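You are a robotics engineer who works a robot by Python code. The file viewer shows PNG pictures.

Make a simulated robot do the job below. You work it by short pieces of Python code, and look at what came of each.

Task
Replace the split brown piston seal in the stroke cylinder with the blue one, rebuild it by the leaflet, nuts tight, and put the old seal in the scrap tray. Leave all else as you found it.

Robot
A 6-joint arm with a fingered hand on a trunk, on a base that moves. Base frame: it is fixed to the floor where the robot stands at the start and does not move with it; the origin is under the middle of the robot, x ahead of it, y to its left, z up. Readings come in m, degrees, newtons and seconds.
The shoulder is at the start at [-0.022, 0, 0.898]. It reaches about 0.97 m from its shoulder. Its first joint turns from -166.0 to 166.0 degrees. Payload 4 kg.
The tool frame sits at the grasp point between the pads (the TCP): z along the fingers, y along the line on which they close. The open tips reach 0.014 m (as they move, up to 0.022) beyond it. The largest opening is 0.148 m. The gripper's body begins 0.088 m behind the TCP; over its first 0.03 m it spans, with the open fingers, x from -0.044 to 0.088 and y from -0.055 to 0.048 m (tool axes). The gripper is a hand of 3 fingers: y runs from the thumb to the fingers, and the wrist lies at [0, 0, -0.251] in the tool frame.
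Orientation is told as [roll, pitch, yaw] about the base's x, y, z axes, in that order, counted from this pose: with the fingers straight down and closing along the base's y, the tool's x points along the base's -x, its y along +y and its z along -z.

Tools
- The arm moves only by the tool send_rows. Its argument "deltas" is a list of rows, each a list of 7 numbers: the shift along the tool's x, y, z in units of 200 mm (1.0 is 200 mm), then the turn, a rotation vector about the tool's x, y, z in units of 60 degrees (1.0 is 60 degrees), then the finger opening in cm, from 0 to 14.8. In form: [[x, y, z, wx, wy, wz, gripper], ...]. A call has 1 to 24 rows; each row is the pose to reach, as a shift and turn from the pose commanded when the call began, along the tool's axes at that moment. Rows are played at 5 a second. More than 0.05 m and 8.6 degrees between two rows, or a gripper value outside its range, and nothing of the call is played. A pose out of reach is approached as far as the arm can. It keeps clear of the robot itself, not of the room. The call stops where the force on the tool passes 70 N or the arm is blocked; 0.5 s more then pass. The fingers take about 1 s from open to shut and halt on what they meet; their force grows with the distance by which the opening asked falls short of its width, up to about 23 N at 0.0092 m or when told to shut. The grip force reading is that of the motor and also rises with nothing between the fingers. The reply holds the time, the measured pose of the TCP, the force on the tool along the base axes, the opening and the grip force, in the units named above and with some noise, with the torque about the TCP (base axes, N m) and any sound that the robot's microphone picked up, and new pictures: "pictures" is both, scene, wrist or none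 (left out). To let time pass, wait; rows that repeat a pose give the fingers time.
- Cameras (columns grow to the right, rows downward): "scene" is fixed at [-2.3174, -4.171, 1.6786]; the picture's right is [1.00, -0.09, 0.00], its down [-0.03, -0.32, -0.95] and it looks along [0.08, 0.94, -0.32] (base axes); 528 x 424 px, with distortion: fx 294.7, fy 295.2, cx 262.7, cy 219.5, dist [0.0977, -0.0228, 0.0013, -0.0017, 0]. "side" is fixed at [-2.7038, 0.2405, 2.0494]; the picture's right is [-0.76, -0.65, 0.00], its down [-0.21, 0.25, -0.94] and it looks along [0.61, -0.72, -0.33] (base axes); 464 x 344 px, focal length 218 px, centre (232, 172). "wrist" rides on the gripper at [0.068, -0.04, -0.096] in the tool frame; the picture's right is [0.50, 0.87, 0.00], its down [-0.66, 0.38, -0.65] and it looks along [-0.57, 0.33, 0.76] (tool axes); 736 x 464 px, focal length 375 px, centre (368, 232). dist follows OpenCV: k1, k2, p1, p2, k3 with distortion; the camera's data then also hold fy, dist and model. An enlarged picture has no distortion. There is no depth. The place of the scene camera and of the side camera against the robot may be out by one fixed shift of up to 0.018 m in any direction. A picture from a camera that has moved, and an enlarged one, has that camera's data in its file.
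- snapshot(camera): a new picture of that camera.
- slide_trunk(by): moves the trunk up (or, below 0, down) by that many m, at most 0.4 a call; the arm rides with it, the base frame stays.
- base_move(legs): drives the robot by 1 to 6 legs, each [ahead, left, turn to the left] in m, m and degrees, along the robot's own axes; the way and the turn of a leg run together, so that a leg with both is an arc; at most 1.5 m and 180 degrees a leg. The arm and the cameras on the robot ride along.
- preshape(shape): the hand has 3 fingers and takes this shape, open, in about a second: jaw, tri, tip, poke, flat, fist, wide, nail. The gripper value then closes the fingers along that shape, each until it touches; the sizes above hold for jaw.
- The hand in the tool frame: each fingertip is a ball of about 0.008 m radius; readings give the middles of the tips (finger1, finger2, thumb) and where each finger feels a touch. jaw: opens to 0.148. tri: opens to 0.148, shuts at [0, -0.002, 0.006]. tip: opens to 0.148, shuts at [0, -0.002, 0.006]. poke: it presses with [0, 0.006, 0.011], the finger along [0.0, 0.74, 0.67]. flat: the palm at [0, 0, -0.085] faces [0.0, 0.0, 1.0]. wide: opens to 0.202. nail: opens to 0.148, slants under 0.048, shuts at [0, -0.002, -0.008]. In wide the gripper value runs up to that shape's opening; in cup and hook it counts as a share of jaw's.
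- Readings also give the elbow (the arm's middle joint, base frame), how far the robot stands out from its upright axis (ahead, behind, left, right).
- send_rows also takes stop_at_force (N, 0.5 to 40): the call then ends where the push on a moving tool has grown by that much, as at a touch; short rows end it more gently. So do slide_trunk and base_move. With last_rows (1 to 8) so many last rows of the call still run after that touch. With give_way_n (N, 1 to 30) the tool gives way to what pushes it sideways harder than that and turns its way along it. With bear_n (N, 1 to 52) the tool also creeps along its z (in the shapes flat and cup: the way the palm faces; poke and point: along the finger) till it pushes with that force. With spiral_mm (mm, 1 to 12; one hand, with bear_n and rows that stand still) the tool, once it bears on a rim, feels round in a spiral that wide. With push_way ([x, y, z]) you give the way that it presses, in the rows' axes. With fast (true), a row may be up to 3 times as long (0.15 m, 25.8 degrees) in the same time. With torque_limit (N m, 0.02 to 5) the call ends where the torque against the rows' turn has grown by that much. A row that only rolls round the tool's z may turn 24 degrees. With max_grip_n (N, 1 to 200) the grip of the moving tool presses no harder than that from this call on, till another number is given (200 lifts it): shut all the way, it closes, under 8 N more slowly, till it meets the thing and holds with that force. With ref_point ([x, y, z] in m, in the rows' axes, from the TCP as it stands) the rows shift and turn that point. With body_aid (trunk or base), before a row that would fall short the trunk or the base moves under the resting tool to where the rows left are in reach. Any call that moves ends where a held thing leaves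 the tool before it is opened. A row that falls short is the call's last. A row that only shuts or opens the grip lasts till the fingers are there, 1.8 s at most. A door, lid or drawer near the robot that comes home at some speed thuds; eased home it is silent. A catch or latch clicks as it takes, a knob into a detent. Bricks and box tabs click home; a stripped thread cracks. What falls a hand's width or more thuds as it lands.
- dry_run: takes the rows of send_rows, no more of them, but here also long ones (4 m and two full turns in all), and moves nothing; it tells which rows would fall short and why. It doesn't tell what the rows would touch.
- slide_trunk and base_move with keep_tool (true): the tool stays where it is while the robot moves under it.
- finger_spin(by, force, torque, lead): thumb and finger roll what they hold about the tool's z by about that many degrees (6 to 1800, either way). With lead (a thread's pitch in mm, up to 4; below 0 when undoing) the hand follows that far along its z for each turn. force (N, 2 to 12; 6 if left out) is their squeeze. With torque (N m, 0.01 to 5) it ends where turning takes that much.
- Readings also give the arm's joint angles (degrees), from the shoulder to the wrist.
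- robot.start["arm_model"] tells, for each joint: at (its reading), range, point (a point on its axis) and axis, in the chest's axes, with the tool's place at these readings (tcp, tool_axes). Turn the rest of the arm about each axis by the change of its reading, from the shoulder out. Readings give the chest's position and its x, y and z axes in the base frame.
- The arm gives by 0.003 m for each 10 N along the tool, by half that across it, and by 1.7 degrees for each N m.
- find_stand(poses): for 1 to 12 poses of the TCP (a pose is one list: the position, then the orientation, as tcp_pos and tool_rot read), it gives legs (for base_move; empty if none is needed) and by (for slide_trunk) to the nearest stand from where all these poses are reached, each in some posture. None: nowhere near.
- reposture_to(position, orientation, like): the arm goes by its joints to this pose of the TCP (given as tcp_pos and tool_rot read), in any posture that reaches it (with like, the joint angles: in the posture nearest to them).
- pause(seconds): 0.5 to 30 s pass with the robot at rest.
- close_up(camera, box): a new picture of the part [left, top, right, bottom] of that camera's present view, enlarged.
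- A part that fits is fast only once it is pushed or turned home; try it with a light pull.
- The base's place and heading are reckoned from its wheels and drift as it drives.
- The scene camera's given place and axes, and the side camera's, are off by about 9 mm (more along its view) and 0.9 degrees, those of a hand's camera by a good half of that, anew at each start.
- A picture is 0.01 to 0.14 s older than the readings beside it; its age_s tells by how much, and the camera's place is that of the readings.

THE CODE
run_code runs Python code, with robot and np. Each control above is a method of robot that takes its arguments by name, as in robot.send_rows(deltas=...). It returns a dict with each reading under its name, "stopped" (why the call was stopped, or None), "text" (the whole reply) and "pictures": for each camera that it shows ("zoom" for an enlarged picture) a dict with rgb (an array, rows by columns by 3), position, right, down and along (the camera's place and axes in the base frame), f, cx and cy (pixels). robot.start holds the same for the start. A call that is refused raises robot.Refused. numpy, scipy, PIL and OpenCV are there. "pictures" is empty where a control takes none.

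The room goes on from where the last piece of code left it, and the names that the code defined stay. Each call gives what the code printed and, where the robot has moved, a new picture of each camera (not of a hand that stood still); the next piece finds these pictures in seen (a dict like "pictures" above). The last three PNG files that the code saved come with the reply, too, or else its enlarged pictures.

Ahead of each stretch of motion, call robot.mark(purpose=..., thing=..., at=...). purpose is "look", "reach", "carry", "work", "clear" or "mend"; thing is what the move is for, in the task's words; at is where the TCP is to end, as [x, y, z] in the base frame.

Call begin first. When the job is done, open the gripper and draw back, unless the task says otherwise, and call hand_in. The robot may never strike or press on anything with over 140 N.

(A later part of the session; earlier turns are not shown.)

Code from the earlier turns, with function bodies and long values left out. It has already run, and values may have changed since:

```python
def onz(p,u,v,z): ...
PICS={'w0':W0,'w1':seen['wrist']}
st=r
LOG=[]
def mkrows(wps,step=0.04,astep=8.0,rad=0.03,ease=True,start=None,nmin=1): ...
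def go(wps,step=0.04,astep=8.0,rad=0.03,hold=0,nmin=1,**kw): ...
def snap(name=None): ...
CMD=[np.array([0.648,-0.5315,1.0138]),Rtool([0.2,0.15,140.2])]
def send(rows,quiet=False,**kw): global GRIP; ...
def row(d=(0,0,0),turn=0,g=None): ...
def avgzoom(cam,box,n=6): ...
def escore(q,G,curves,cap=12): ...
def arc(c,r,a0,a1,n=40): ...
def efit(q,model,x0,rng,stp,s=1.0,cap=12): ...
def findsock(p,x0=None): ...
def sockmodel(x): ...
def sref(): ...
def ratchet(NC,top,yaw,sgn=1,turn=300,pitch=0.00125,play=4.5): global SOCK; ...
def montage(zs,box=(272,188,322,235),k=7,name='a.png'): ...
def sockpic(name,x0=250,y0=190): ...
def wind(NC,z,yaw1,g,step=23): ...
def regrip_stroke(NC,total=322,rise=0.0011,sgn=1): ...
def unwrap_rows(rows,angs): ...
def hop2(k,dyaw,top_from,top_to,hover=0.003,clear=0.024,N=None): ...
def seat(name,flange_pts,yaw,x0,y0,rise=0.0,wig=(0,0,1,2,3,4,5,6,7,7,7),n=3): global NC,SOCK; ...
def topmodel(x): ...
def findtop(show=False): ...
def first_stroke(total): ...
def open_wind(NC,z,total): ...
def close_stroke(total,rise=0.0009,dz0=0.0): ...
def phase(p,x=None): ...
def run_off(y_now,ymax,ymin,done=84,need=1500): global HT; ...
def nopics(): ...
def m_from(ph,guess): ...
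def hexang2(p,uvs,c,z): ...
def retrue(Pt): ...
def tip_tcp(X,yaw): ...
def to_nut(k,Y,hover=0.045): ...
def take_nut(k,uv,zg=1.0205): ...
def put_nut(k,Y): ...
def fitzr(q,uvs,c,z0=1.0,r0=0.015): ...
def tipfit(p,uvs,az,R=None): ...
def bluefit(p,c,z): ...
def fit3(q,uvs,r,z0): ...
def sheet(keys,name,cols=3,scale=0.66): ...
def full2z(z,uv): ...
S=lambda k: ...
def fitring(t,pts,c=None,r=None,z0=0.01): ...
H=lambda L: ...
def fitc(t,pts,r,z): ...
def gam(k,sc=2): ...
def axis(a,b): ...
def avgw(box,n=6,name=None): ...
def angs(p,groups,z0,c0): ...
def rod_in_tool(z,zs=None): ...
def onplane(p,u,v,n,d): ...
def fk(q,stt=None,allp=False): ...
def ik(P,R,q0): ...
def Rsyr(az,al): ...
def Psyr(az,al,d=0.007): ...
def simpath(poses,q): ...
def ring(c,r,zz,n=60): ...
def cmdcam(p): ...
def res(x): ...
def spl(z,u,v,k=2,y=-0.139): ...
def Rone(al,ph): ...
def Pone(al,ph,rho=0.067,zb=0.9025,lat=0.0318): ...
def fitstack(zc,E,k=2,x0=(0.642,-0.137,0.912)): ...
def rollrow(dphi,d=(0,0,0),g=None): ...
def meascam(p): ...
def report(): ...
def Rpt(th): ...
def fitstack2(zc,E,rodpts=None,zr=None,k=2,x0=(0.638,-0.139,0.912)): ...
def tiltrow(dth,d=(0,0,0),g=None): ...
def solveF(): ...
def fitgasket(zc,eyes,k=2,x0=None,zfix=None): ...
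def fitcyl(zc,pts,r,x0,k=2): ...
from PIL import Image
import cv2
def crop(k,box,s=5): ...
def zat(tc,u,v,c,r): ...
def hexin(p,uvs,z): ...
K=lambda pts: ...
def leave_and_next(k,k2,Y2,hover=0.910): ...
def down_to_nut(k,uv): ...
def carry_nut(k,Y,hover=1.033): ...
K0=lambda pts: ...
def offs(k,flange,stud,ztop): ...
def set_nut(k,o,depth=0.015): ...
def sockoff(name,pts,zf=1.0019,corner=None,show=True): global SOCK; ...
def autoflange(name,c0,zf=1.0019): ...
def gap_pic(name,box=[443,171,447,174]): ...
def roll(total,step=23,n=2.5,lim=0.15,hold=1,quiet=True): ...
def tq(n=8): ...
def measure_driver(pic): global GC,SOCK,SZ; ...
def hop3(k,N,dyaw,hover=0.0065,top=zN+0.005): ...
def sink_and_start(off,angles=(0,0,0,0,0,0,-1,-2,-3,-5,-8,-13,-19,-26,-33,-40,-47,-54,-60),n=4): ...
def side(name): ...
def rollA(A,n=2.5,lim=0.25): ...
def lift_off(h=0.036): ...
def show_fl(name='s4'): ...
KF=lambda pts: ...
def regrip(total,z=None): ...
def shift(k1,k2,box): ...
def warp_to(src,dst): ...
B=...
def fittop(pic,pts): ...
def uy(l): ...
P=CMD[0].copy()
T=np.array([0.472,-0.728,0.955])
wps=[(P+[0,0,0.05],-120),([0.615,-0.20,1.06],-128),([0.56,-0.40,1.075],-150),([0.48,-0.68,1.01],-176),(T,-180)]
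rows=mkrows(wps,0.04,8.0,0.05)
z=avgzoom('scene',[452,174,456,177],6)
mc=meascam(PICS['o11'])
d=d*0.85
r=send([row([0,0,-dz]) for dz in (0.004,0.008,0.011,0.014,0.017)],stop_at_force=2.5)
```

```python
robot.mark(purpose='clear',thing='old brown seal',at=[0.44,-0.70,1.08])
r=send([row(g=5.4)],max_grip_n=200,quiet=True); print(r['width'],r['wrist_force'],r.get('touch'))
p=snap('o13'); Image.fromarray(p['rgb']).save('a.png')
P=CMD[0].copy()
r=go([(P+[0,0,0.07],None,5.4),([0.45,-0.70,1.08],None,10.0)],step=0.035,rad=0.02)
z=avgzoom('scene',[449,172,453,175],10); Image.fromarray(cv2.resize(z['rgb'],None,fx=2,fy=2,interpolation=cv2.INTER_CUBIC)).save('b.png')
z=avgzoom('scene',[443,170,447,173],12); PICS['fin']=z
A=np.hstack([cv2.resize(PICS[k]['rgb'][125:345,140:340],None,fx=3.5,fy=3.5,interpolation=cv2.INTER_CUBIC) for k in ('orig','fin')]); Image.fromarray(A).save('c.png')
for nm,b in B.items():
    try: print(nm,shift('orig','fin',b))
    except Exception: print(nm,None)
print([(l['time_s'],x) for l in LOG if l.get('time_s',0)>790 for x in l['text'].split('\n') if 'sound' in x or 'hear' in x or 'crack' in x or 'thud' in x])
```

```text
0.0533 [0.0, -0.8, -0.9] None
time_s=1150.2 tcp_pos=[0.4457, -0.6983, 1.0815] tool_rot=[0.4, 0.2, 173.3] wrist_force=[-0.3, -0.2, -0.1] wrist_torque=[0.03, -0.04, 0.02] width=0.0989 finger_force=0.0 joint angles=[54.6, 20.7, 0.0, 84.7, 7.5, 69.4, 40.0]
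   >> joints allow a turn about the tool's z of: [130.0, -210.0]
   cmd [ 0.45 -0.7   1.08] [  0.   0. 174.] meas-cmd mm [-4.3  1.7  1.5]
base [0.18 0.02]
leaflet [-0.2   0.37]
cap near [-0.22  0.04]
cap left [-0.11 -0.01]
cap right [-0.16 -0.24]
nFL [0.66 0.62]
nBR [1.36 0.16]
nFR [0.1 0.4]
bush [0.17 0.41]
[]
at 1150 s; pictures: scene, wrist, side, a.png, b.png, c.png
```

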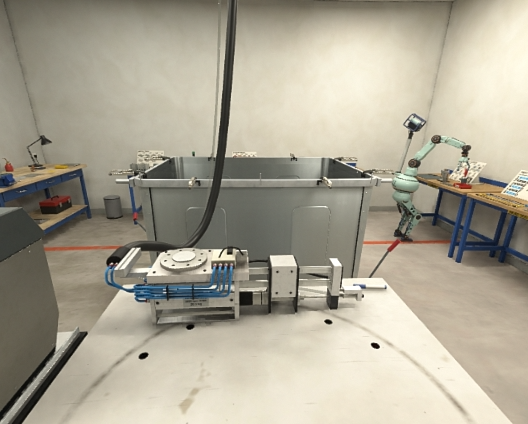

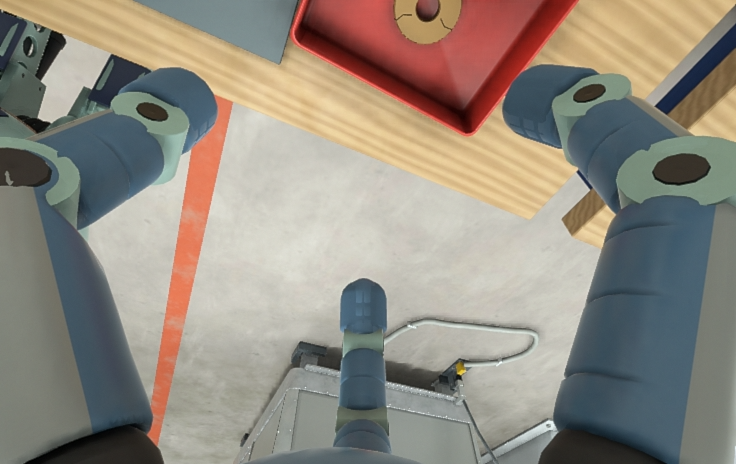

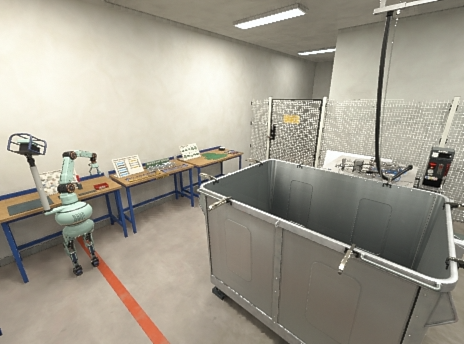

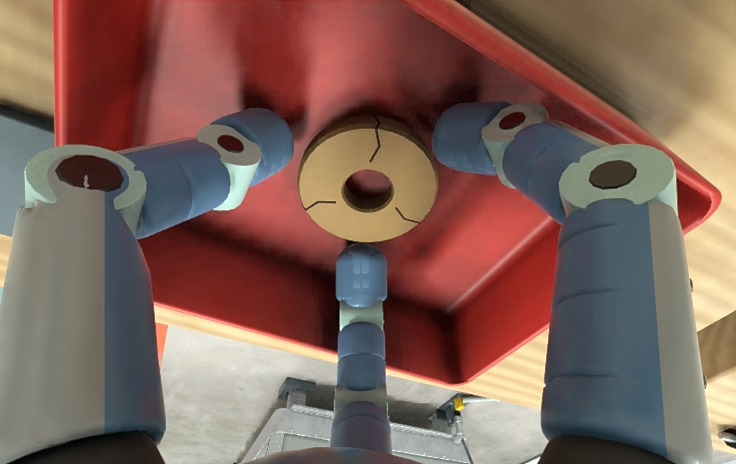

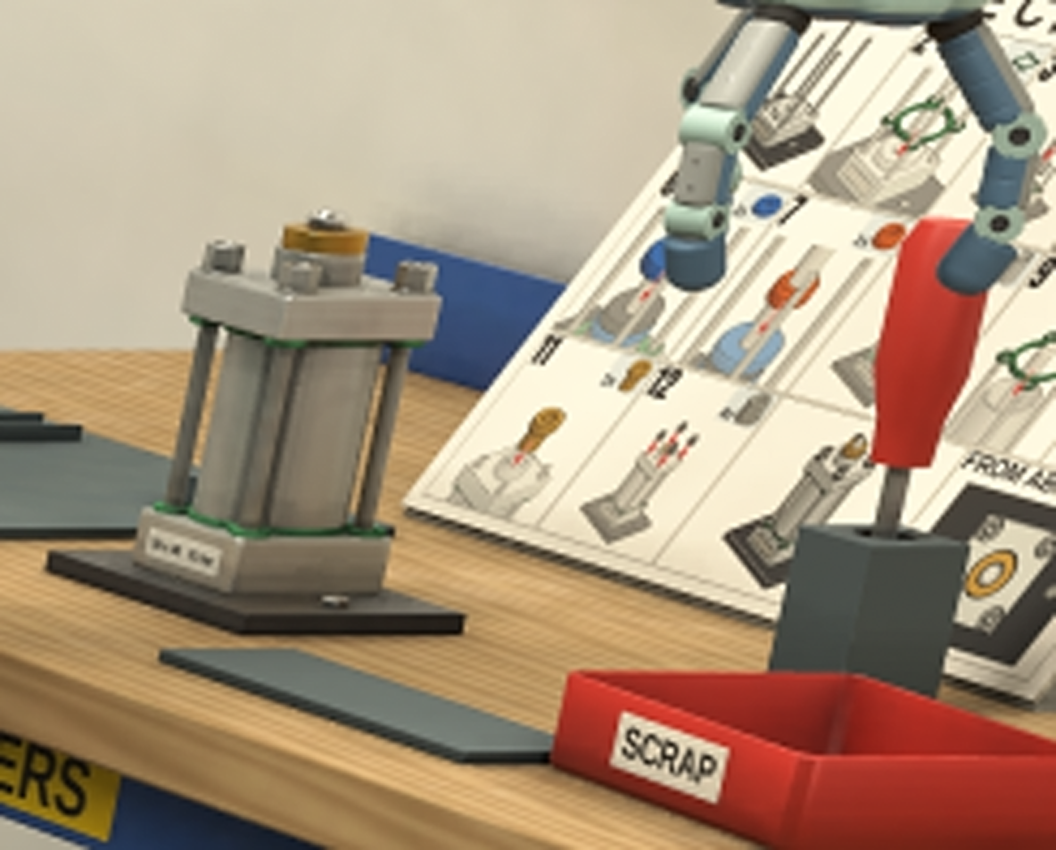

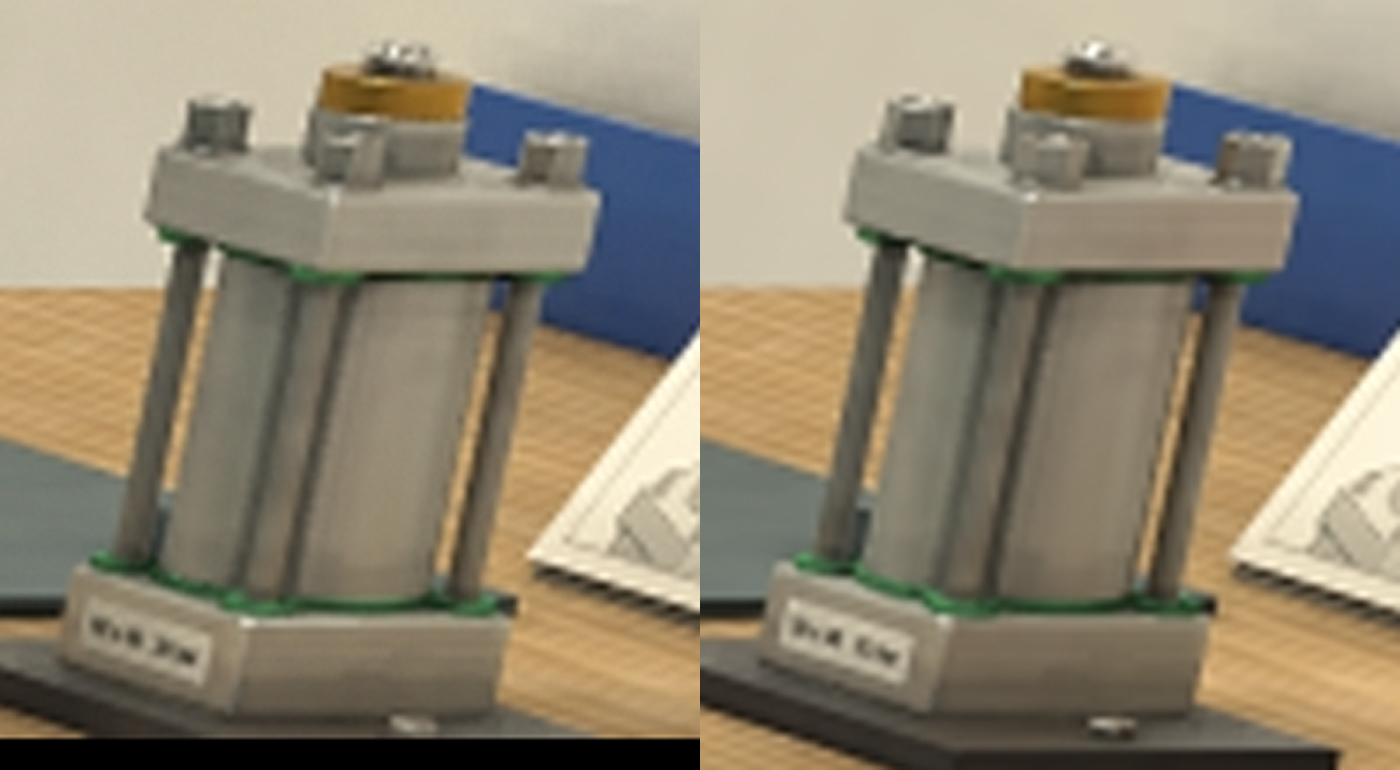

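```python
z=avgzoom('scene',[428,172,432,175],8); Image.fromarray(cv2.resize(z['rgb'],None,fx=1.6,fy=1.6,interpolation=cv2.INTER_CUBIC)).save('a.png')
z=avgzoom('side',[60,160,130,212],6); Image.fromarray(cv2.resize(z['rgb'],None,fx=2,fy=2,interpolation=cv2.INTER_CUBIC)).save('b.png')
```

```text
at 1150 s; pictures: a.png, b.png
```

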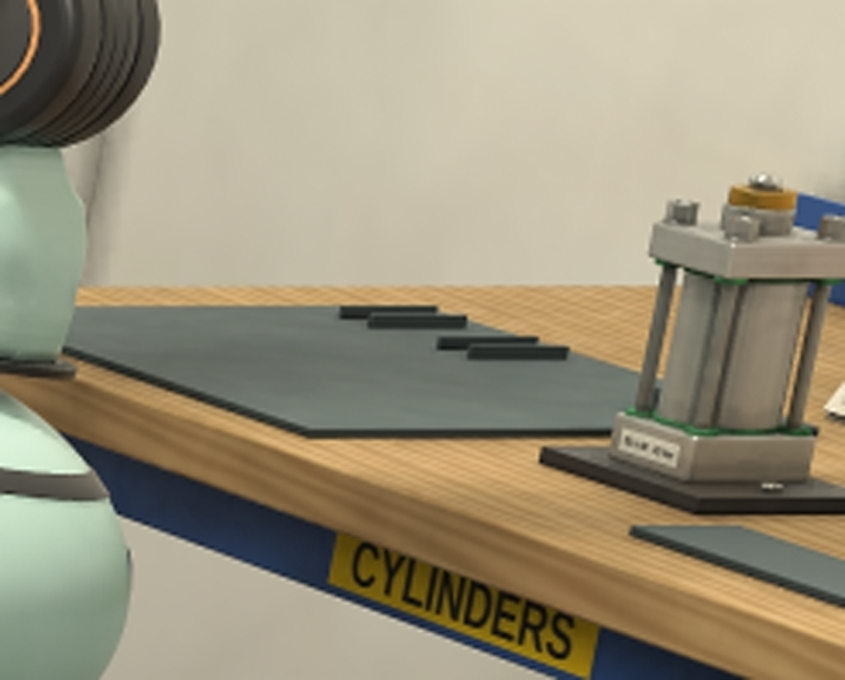

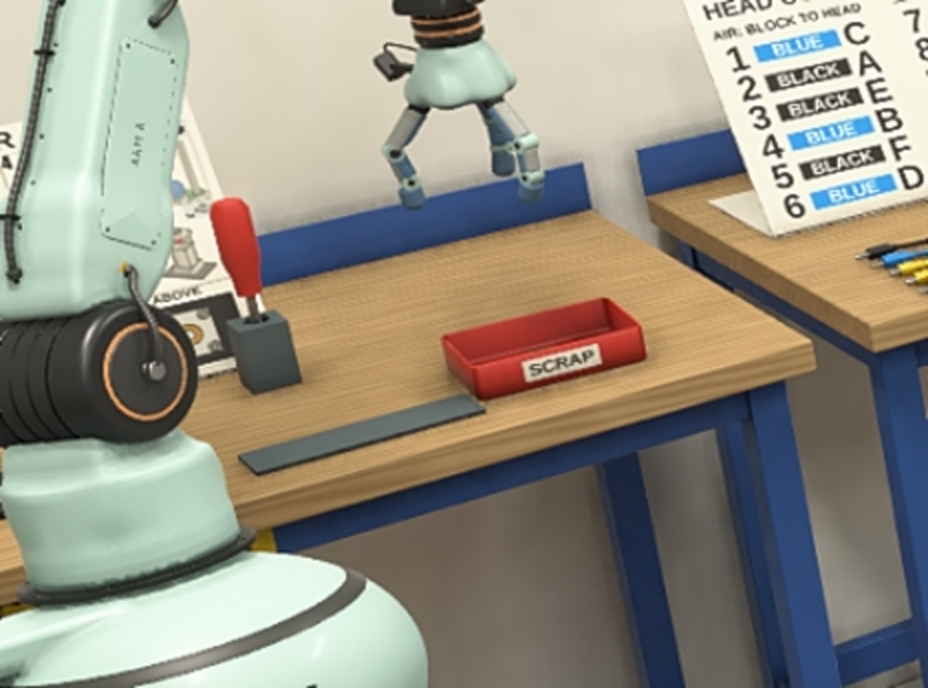

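Request:
hand_in()

```text
Handed in.
```

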